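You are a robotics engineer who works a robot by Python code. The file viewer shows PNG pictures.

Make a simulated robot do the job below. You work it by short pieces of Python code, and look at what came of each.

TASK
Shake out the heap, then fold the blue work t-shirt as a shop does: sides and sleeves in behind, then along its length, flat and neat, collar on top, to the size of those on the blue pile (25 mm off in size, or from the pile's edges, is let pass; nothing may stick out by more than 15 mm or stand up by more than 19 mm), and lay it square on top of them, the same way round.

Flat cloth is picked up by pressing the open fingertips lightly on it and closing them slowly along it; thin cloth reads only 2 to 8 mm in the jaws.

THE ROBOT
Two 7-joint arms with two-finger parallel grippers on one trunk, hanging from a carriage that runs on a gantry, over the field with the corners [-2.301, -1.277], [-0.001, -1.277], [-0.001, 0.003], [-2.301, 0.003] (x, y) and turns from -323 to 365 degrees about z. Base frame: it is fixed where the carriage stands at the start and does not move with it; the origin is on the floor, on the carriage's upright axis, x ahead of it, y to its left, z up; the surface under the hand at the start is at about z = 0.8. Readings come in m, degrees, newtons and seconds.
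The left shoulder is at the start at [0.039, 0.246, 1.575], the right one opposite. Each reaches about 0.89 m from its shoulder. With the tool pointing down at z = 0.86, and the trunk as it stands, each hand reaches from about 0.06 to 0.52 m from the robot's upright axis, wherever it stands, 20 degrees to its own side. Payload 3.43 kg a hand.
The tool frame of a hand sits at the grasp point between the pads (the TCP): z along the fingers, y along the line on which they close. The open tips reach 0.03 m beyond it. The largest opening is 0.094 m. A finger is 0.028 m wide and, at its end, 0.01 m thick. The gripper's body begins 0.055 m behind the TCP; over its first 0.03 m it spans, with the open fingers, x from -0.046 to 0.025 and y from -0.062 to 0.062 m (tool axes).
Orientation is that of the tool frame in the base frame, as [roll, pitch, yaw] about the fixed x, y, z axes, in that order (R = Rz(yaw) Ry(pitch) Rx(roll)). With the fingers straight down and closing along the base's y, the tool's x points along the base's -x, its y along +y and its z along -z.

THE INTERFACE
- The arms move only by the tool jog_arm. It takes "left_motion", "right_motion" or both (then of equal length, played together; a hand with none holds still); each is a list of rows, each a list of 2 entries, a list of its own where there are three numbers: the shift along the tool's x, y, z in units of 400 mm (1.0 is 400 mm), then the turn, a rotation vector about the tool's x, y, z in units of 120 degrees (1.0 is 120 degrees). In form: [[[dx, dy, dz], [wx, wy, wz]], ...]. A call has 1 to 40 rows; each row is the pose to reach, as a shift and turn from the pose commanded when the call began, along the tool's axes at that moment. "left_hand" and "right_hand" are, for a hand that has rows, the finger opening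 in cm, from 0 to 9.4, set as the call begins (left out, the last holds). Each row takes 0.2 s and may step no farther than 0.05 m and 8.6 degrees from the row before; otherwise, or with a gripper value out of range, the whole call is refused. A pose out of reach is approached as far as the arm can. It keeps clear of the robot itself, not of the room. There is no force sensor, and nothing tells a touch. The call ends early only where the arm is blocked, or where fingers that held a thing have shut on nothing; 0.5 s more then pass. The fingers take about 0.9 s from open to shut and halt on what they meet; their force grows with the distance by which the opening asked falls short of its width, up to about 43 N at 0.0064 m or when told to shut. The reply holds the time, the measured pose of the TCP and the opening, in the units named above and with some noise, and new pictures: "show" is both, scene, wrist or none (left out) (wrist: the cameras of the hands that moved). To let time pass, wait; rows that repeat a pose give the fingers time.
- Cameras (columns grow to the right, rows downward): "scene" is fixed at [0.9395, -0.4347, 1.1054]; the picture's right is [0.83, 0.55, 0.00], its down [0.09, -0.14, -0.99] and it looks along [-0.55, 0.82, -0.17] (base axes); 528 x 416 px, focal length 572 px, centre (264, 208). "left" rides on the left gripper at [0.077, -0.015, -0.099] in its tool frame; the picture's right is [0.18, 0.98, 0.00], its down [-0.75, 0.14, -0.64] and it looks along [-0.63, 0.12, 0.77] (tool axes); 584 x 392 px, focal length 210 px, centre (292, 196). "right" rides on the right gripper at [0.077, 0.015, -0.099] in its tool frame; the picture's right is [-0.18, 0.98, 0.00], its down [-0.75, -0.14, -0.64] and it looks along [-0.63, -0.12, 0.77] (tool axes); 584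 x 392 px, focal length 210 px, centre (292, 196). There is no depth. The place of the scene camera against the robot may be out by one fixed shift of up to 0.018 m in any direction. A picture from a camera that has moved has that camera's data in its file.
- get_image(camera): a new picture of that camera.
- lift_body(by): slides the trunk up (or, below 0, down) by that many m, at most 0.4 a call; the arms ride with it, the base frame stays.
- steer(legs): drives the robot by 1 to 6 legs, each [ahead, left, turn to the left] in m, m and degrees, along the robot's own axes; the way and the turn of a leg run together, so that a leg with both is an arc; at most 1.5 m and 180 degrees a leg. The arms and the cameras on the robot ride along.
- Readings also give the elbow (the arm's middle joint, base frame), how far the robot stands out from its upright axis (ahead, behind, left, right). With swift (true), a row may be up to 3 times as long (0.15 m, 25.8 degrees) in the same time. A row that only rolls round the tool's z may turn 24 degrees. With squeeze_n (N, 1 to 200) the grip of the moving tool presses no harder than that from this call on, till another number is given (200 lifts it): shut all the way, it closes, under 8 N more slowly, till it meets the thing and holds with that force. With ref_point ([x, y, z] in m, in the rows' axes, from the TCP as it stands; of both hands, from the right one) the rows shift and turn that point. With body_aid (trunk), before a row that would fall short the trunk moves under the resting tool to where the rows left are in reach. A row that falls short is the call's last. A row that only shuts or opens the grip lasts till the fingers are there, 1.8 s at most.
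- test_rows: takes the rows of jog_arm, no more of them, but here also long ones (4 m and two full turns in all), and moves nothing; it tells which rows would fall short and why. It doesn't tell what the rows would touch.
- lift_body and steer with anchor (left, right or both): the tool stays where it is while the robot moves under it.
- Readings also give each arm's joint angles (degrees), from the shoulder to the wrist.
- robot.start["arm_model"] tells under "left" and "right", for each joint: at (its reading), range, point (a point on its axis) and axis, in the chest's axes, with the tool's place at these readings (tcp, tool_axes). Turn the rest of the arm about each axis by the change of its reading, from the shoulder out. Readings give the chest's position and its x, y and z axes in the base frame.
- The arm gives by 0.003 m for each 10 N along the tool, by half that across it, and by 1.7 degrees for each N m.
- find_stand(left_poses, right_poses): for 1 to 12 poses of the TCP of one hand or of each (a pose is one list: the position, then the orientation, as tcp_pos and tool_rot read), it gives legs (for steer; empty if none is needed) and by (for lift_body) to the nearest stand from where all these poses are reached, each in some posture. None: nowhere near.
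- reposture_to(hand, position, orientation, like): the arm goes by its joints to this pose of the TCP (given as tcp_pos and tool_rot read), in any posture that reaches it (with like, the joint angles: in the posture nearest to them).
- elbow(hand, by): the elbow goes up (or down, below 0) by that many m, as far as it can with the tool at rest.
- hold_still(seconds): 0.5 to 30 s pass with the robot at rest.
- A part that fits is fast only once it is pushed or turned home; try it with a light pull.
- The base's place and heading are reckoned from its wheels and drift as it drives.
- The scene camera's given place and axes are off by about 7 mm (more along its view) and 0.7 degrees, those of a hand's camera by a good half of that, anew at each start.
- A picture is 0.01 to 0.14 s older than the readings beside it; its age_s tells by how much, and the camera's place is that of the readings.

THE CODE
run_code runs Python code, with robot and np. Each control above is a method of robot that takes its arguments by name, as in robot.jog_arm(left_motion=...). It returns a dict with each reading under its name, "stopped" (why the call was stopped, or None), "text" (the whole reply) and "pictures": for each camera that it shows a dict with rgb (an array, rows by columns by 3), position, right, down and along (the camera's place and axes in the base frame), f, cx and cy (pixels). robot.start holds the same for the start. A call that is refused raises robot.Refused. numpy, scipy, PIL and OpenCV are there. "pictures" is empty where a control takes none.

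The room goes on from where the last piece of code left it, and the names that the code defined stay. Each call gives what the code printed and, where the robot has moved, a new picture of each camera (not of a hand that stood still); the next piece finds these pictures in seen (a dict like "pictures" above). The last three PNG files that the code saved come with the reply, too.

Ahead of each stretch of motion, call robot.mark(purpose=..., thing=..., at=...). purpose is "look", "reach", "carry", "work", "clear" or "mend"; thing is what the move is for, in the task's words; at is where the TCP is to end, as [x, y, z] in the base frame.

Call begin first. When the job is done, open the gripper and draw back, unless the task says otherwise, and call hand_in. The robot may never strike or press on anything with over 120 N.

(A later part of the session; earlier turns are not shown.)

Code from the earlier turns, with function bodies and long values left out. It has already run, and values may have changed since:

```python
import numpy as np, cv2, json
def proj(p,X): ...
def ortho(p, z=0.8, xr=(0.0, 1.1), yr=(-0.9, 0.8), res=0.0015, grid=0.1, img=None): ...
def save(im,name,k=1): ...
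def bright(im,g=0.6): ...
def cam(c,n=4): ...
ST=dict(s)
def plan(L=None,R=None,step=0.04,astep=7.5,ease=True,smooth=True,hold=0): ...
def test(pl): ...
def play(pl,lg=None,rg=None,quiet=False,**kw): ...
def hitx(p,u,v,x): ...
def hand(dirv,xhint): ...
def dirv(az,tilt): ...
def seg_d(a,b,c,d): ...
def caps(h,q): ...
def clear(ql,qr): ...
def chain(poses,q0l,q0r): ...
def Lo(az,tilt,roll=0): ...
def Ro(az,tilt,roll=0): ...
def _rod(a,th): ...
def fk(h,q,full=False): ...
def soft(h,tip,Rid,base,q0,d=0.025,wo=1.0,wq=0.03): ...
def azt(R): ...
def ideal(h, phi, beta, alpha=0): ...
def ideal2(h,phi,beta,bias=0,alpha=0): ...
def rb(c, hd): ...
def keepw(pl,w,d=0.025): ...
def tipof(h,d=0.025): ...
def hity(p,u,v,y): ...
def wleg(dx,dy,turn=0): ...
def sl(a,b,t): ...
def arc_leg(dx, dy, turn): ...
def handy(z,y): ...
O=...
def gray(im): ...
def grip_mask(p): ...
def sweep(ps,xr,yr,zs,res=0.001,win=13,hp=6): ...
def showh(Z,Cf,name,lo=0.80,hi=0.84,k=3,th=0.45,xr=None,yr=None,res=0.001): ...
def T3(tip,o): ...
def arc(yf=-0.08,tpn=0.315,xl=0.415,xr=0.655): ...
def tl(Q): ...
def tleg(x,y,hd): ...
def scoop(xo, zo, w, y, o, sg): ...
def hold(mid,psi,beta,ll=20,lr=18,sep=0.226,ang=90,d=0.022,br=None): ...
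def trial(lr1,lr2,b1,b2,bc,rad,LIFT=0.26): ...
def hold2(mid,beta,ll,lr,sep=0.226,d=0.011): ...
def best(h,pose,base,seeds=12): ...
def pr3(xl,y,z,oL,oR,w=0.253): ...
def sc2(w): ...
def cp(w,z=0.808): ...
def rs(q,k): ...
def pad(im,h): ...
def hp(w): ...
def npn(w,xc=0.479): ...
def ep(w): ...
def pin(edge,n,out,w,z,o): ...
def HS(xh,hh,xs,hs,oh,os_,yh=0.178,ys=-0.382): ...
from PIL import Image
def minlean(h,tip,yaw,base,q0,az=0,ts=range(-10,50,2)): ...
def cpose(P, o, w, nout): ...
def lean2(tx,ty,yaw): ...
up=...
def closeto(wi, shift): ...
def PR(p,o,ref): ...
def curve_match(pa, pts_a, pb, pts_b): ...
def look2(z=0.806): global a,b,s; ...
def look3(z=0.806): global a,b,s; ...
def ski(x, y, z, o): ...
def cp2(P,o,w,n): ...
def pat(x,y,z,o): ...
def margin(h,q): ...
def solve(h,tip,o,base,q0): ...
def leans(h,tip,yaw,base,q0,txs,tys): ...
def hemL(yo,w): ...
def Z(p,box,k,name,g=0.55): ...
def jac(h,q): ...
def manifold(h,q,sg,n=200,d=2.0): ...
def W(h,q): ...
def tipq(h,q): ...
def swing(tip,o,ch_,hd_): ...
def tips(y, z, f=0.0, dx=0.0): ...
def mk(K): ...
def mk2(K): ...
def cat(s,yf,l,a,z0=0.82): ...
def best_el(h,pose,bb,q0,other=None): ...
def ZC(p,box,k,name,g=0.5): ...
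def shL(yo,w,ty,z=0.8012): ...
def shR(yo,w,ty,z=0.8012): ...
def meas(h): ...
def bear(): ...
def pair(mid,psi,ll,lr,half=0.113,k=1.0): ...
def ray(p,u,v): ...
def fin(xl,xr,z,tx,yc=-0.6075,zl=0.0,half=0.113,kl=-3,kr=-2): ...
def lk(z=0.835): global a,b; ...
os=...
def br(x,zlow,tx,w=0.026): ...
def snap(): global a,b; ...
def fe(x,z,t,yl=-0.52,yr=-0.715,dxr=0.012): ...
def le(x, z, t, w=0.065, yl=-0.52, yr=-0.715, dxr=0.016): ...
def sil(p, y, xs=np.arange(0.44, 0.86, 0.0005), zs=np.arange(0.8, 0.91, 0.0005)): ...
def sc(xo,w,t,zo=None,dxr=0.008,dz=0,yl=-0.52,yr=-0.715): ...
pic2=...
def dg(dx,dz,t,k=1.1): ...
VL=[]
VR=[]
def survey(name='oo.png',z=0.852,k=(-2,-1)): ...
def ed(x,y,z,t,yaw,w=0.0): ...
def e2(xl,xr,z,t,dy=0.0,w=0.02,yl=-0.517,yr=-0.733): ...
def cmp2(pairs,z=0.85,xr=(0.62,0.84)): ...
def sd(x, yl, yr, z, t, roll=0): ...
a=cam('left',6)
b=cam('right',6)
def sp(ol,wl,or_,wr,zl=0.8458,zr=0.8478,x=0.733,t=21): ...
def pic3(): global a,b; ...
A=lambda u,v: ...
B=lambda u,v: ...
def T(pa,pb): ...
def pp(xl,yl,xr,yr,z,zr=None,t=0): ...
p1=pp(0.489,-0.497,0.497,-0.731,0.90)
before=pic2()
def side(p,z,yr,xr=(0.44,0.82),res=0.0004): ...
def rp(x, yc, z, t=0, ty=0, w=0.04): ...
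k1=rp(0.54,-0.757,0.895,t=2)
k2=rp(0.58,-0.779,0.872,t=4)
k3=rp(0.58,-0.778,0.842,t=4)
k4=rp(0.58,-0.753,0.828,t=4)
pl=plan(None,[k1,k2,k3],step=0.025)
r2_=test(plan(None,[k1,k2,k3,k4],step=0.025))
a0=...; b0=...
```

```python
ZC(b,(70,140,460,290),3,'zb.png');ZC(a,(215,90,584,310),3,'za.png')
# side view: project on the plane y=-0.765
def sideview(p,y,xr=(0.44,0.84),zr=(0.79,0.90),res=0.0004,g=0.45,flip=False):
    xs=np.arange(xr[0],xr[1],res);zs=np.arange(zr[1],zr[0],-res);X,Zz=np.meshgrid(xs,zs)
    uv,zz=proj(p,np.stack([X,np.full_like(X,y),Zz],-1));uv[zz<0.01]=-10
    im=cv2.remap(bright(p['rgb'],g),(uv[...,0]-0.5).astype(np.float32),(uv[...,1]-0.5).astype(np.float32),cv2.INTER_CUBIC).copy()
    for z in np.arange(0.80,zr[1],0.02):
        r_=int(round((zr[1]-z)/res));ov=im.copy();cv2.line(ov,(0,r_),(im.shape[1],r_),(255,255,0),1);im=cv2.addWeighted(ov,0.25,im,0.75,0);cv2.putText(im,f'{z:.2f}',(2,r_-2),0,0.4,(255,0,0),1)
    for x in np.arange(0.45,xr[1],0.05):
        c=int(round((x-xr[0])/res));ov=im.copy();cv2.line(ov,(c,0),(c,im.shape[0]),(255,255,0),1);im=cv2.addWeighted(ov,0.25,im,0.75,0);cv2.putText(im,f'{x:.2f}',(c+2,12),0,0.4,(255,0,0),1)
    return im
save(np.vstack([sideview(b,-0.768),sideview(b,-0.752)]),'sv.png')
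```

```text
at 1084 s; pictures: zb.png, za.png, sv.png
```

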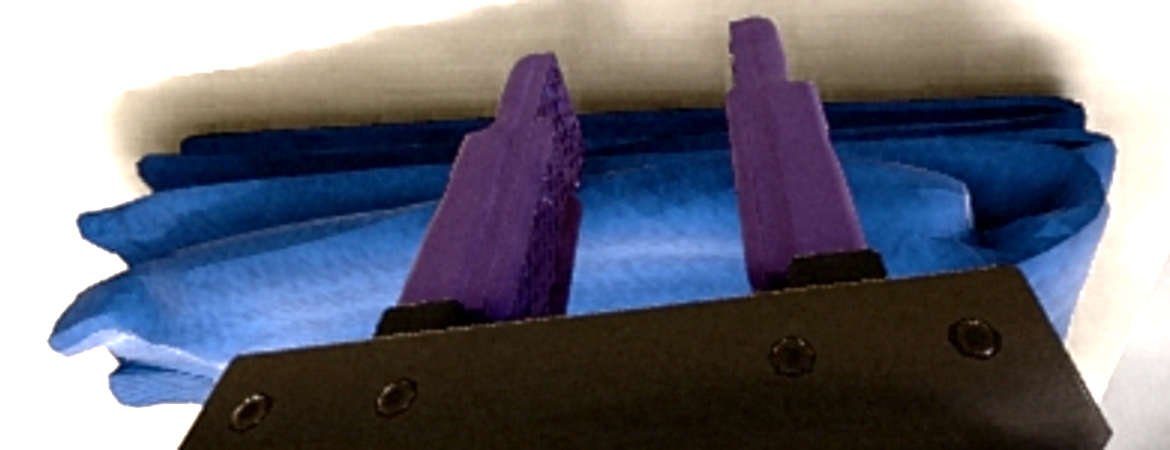

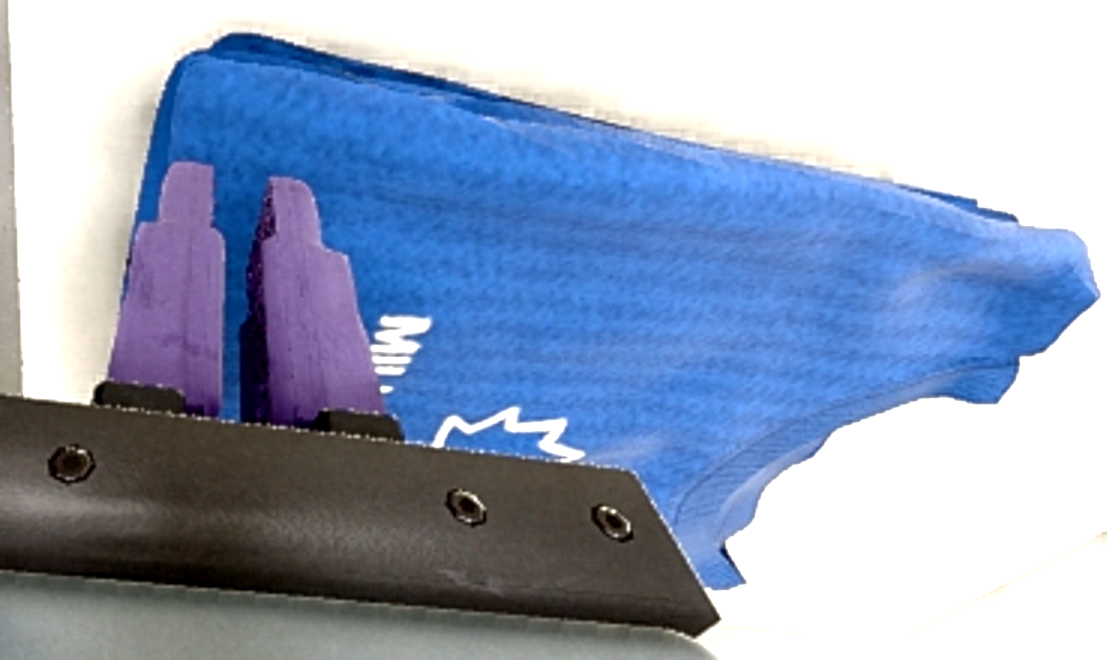

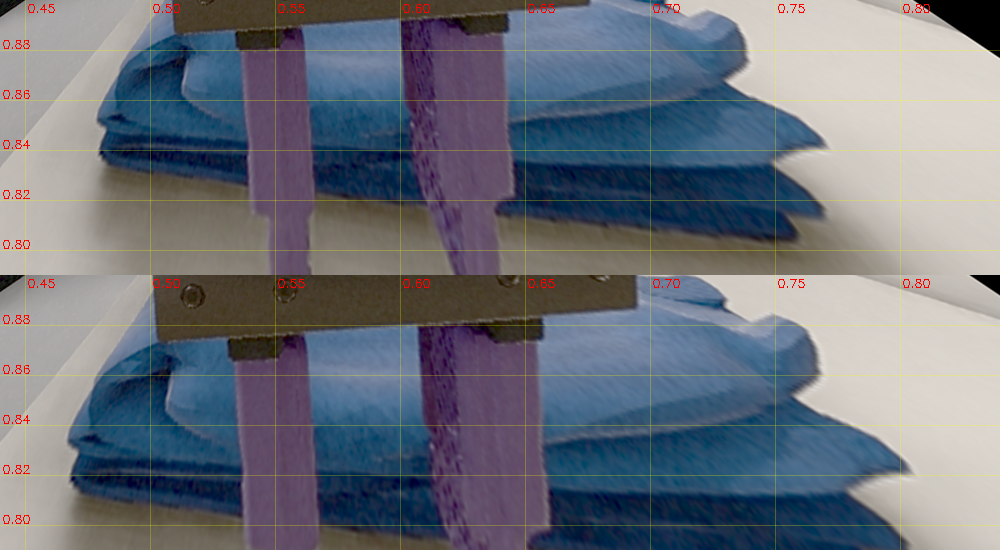

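```python
k4=rp(0.58,-0.754,0.829,t=4)
pl=plan(None,[k4],step=0.006,hold=1)
r=play(pl);bear()
a=cam('left',3);b=cam('right',3)
ZC(b,(70,110,460,260),3,'zb.png');ZC(a,(215,90,584,310),3,'za.png')
save(np.vstack([sideview(b0,-0.76),sideview(b,-0.76)]),'sv.png')
```

```text
left [0.4885, -0.4979, 0.9302] err [-0.5 -0.9  0.2] 0.1 grip 0.0119 q [116.3, 21.1, -122.6, 101.1, -63.4, 19.7, 77.5] elb [0.337, -0.272, 1.302]
right [0.5778, -0.7684, 0.861] err [-0.1 -0.4  0.3] 0.2 grip 0.0396 q [104.3, 18.9, -124.2, 80.3, -61.1, 14.5, 62.1] elb [0.361, -0.947, 1.237]
chest [-0.002, -0.6154, 1.1734] base [-0.0022, -0.6156, -0.1] t 1085.7
left rot err [ 0.   0.  -0.1] tips [array([ 0.483, -0.498,  0.9  ]), array([ 0.494, -0.498,  0.9  ])]
right rot err [-0.2 -0.   0. ] tips [array([ 0.6  , -0.768,  0.833]), array([ 0.56 , -0.768,  0.83 ])]
at 1086 s; pictures: scene, right, zb.png, za.png, sv.png
```

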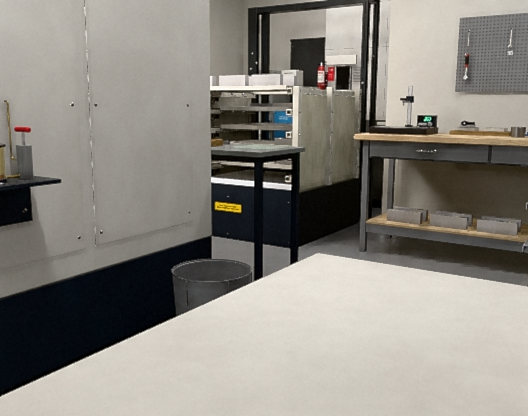

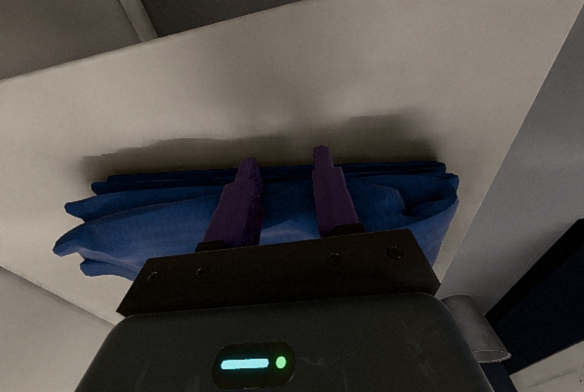

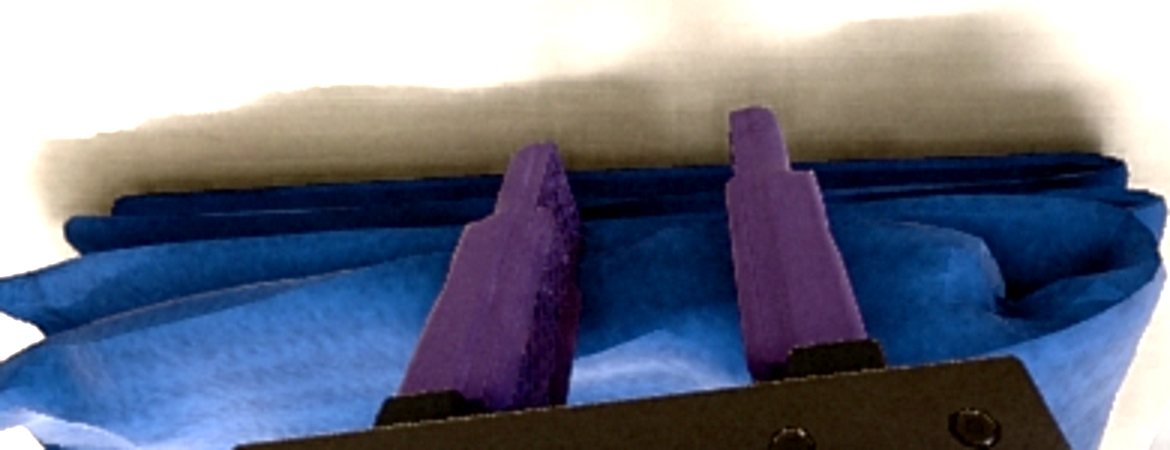

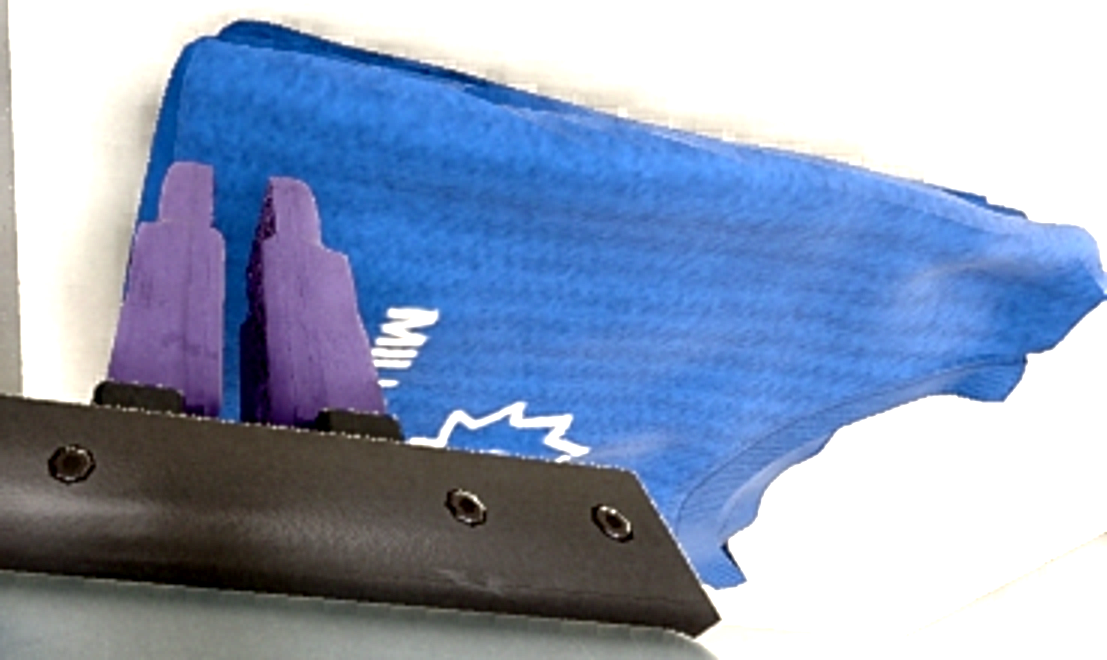

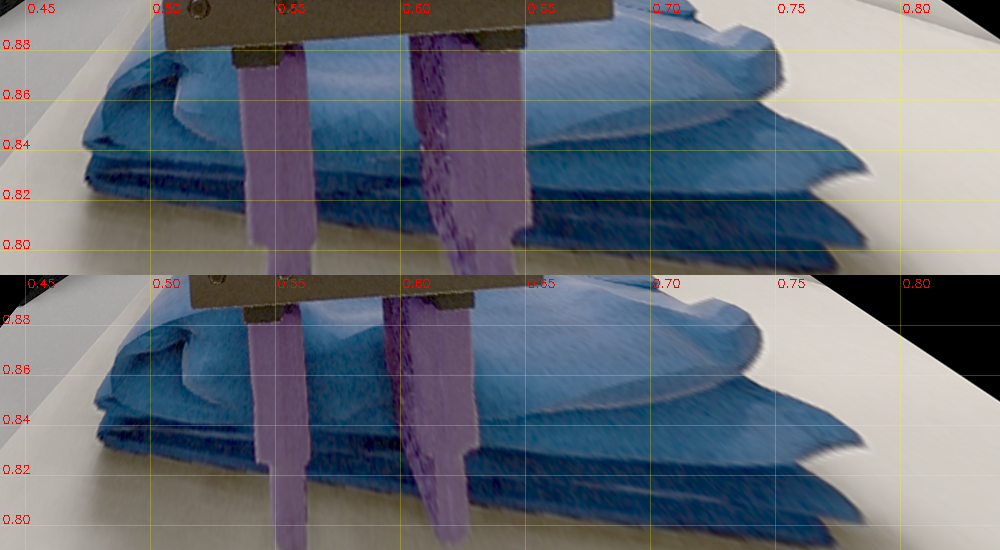

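```python
k5=rp(0.58,-0.772,0.842,t=4)
pl=plan(None,[k5],step=0.012)
r=play(pl);bear()
a=cam('left',3);b=cam('right',3)
ZC(b,(70,130,460,280),3,'zb.png')
save(np.vstack([sideview(b0,-0.764),sideview(b,-0.76)]),'sv.png')
save(np.hstack([side(a0,0.83,(-0.54,-0.44)),side(a,0.83,(-0.54,-0.44)),side(b0,0.845,(-0.80,-0.70)),side(b,0.845,(-0.80,-0.70))]),'s.png')
```

```text
left [0.4884, -0.4973, 0.9302] err [-0.6 -0.3  0.2] 0.1 grip 0.0119 q [116.3, 21.1, -122.6, 101.1, -63.4, 19.7, 77.5] elb [0.337, -0.272, 1.302]
right [0.5789, -0.7859, 0.8741] err [1.  0.1 0.4] 0.1 grip 0.0396 q [105.9, 21.4, -124.2, 81.5, -62.0, 15.1, 60.5] elb [0.355, -0.961, 1.245]
chest [-0.0021, -0.6149, 1.1734] base [-0.0022, -0.6156, -0.1] t 1087.2
left rot err [ 0.   0.  -0.1] tips [array([ 0.482, -0.497,  0.9  ]), array([ 0.494, -0.497,  0.9  ])]
right rot err [-0.1 -0.   0. ] tips [array([ 0.601, -0.786,  0.846]), array([ 0.561, -0.786,  0.843])]
at 1087 s; pictures: scene, right, zb.png, sv.png, s.png
```

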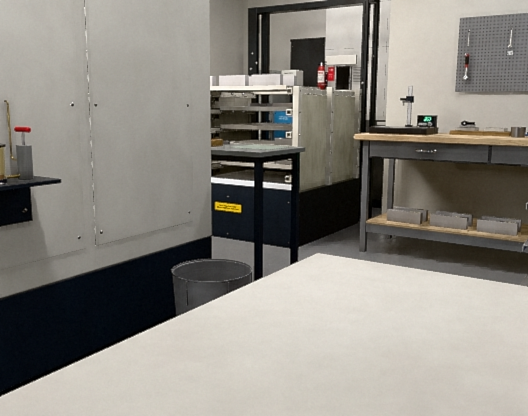

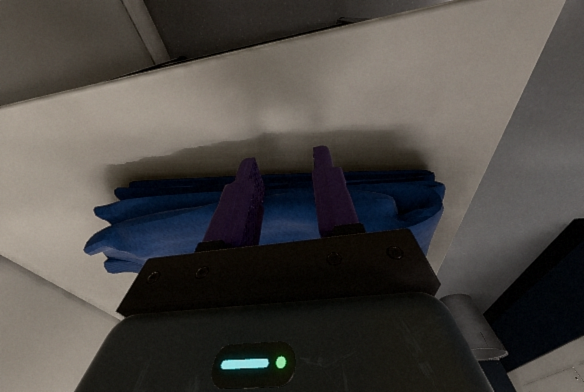

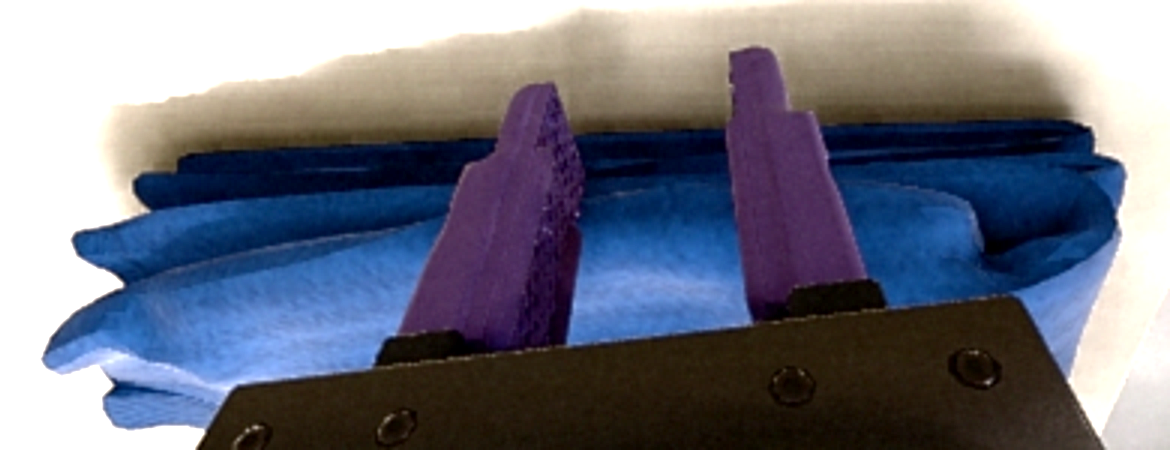

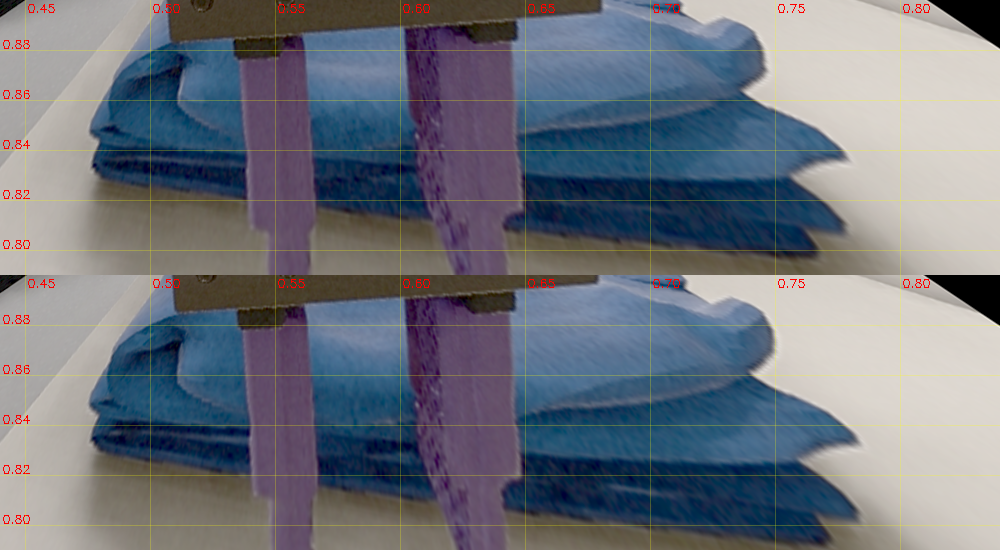

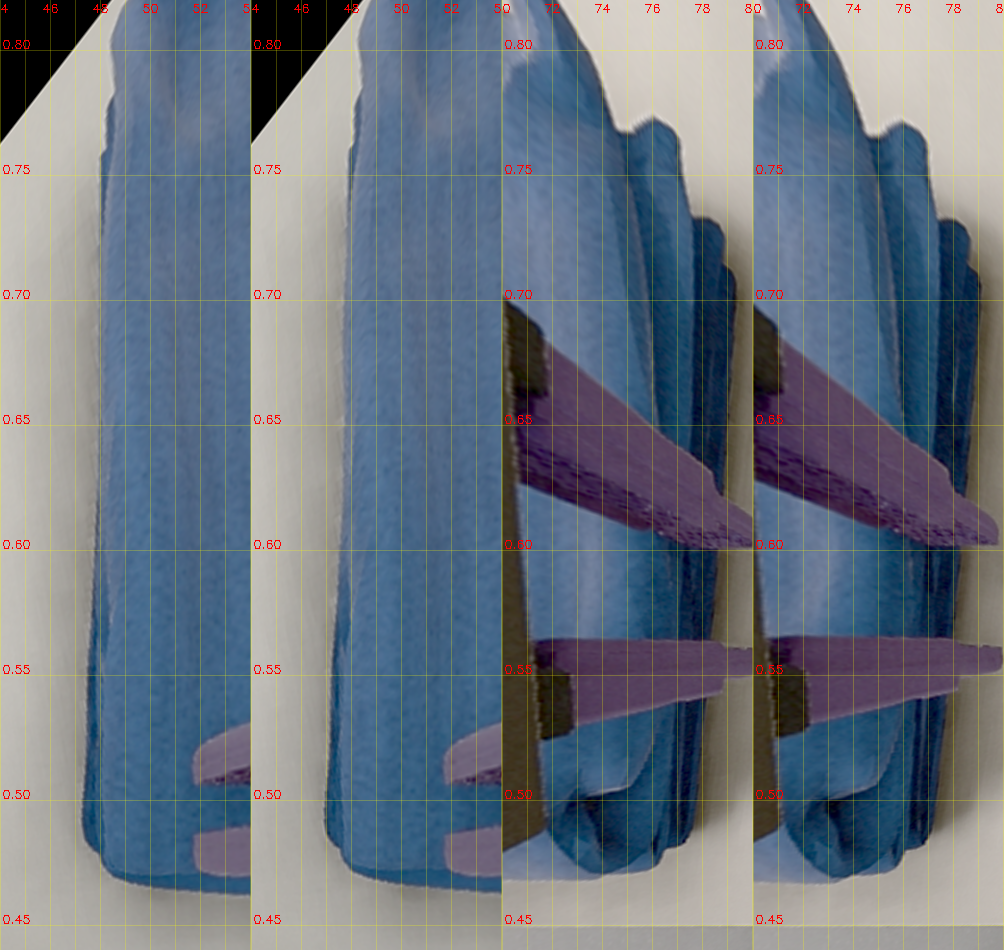

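```python
a1,b1=a,b
k6=rp(0.582,-0.766,0.8385,t=0);k7=rp(0.582,-0.738,0.8385,t=0)
pl=plan(None,[k6,k7],step=0.007,hold=4);r=test(pl)
if 'every row' in r['text']:
    r=play(pl);bear()
    a=cam('left',3);b=cam('right',3)
    ZC(b,(60,90,480,260),3,'zb.png');ZC(a,(215,90,584,310),3,'za.png')
    save(np.hstack([side(a1,0.83,(-0.54,-0.44)),side(a,0.83,(-0.54,-0.44)),side(b1,0.845,(-0.80,-0.70)),side(b,0.845,(-0.80,-0.70))]),'s.png')
```

```text
11 rows: every row is in reach
left [0.4883, -0.4977, 0.9301] err [-0.7 -0.7  0.1] 0.1 grip 0.0119 q [116.3, 21.1, -122.6, 101.1, -63.4, 19.8, 77.5] elb [0.337, -0.272, 1.302]
right [0.5821, -0.7529, 0.8687] err [ 0.1 -0.9  0.2] 0.2 grip 0.0396 q [103.5, 14.9, -123.4, 73.8, -64.4, 20.5, 59.8] elb [0.367, -0.923, 1.235]
chest [-0.0022, -0.6152, 1.1734] base [-0.0022, -0.6156, -0.1] t 1089.5
left rot err [ 0.   0.  -0.1] tips [array([ 0.482, -0.498,  0.9  ]), array([ 0.494, -0.498,  0.9  ])]
right rot err [-0.  -0.2 -0.1] tips [array([ 0.602, -0.753,  0.839]), array([ 0.562, -0.753,  0.839])]
at 1090 s; pictures: scene, right, zb.png, za.png, s.png
```

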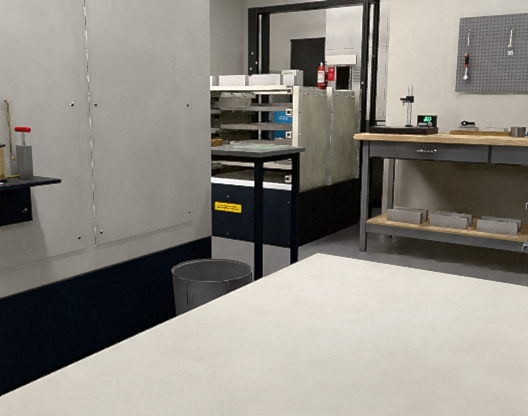

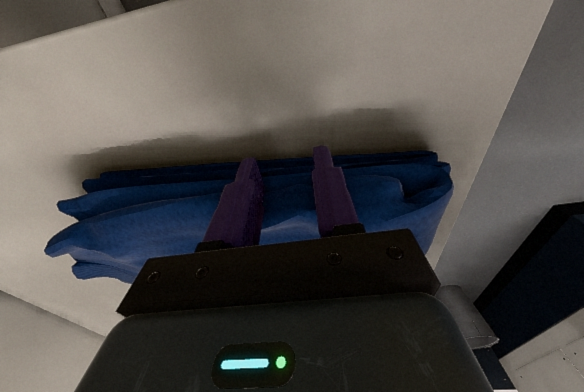

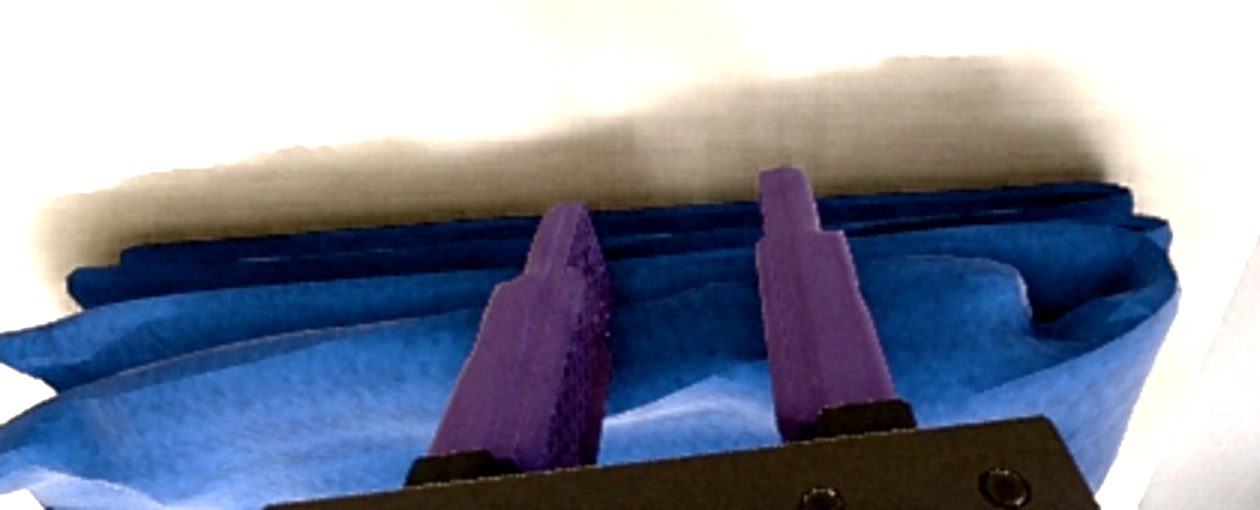

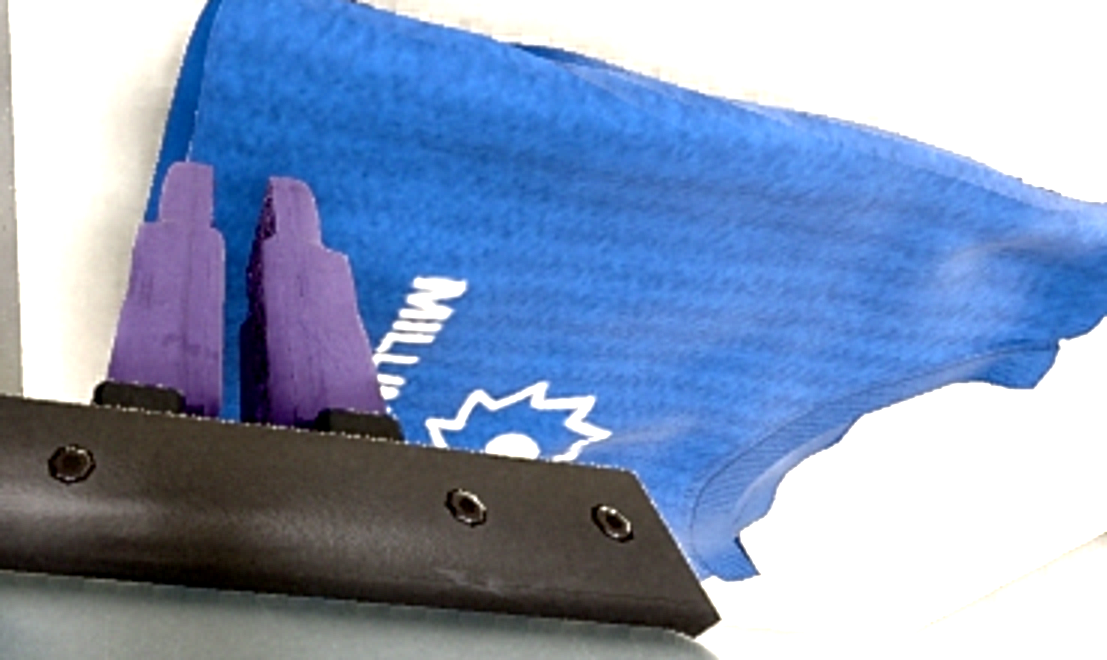

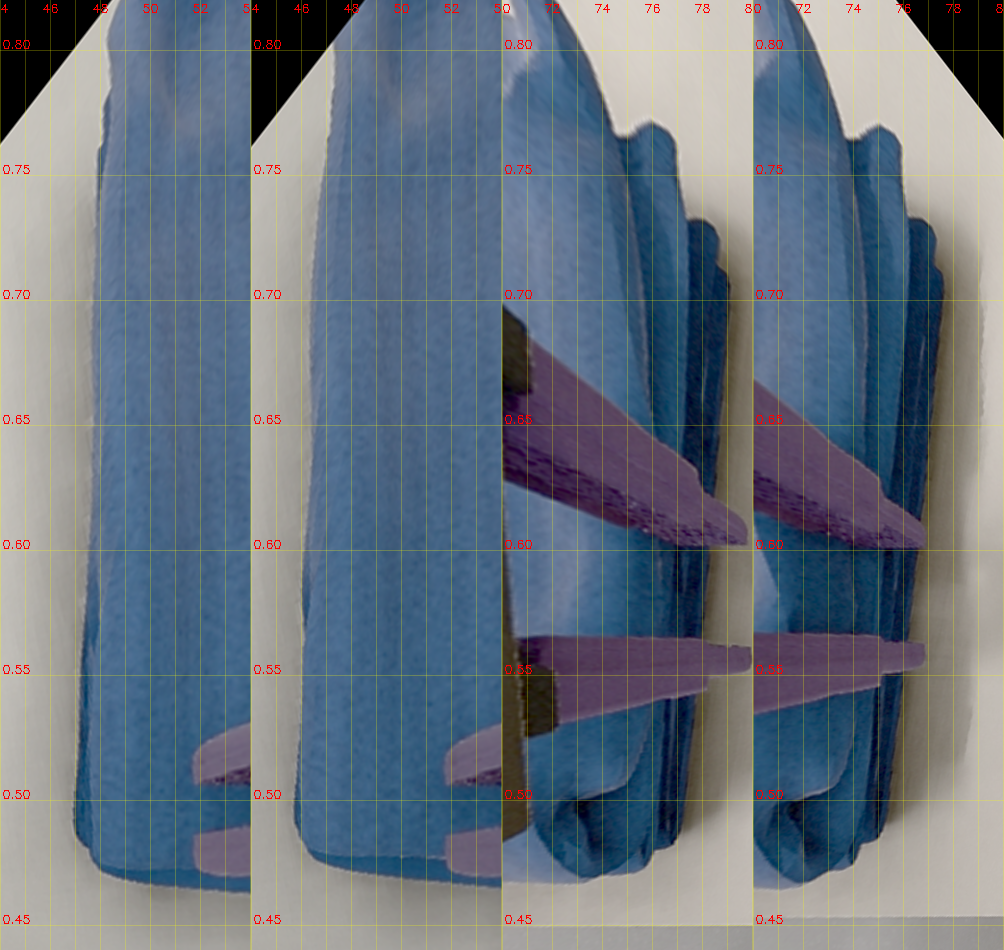

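```python
k8=rp(0.582,-0.762,0.8425,t=0);k9=rp(0.575,-0.762,0.90,t=3)
l8,r8=fe(0.49,1.04,14,dxr=0.0,yl=-0.505,yr=-0.70)
l7,r7=fe(0.63,1.04,14,dxr=0.0,yl=-0.505,yr=-0.70)
pl=plan(None,[k8],step=0.012);r=test(pl)
robot.mark(purpose='clear',thing='blue work t-shirt',at=list(r8[0]))
r=play(pl,quiet=True)
a2=cam('left',3);b2=cam('right',3)
pl=plan([up(p1[0],(0,0,0.04)),l8],[k9,r8]);r=test(pl)
if 'every row' in r['text']:
    r=play(pl);snap()
    pl=plan([l7],[r7]);r=test(pl)
    if 'every row' in r['text']:
        robot.mark(purpose='look',thing='blue work t-shirt on the pile',at=list(l7[0]))
        r=play(pl);snap()
def survey(z=0.852,k=(-2,-1),dy=0.015):
    zs=np.arange(0.815,0.895,0.001);yr=(-0.79+dy,-0.45+dy)
    Z1,C1=sweep([VL[i] for i in k],(0.42,0.84),yr,zs,win=15);Z2,C2=sweep([VR[i] for i in k],(0.42,0.84),yr,zs,win=15)
    Zc=np.where(C1>C2,Z1,Z2);Cc=np.maximum(C1,C2)
    showh(Zc,Cc,'h.png',lo=0.83,hi=0.885,k=3,th=0.45)
    for nm,i in(('oa.png',k[0]),('ob.png',k[-1])):
        O(VL[i],'o1.png',xr=(0.41,0.85),yr=(-0.70,-0.43),res=0.0005,z=z);O(VR[i],'o2.png',xr=(0.41,0.85),yr=(-0.78,-0.51),res=0.0005,z=z)
        im=np.hstack([np.array(Image.open('o1.png')),np.array(Image.open('o2.png'))]);os.remove('o1.png');os.remove('o2.png');save(im,nm)
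    return Zc,Cc
Zc,Cc=survey()
import time
```

```text
4 rows: every row is in reach
8 rows: every row is in reach
left [0.4826, -0.5058, 1.0695] err [-0.1 -0.8  0.4] 0.2 grip 0.0119 q [132.2, 24.7, -115.5, 110.3, -69.0, 19.7, 83.4] elb [0.284, -0.253, 1.379]
right [0.483, -0.6999, 1.0697] err [0.3 0.1 0.6] 0.1 grip 0.0396 q [129.7, 21.6, -111.9, 108.0, -71.3, 19.0, 85.0] elb [0.296, -0.959, 1.373]
chest [-0.002, -0.6152, 1.1744] base [-0.0022, -0.6156, -0.1] t 1092.8
5 rows: every row is in reach
left [0.6216, -0.5045, 1.0696] err [-1.1  0.5  0.5] 0.1 grip 0.0119 q [124.8, 11.9, -123.8, 75.3, -66.3, 26.9, 63.0] elb [0.324, -0.325, 1.352]
right [0.6223, -0.6999, 1.0694] err [-0.4  0.1  0.3] 0.3 grip 0.0396 q [123.1, 8.4, -121.5, 71.6, -68.7, 26.9, 63.0] elb [0.331, -0.884, 1.3459]
chest [-0.0022, -0.6149, 1.1741] base [-0.0023, -0.6156, -0.1] t 1094.3
at 1094 s; pictures: scene, right, left, h.png, oa.png, ob.png
```

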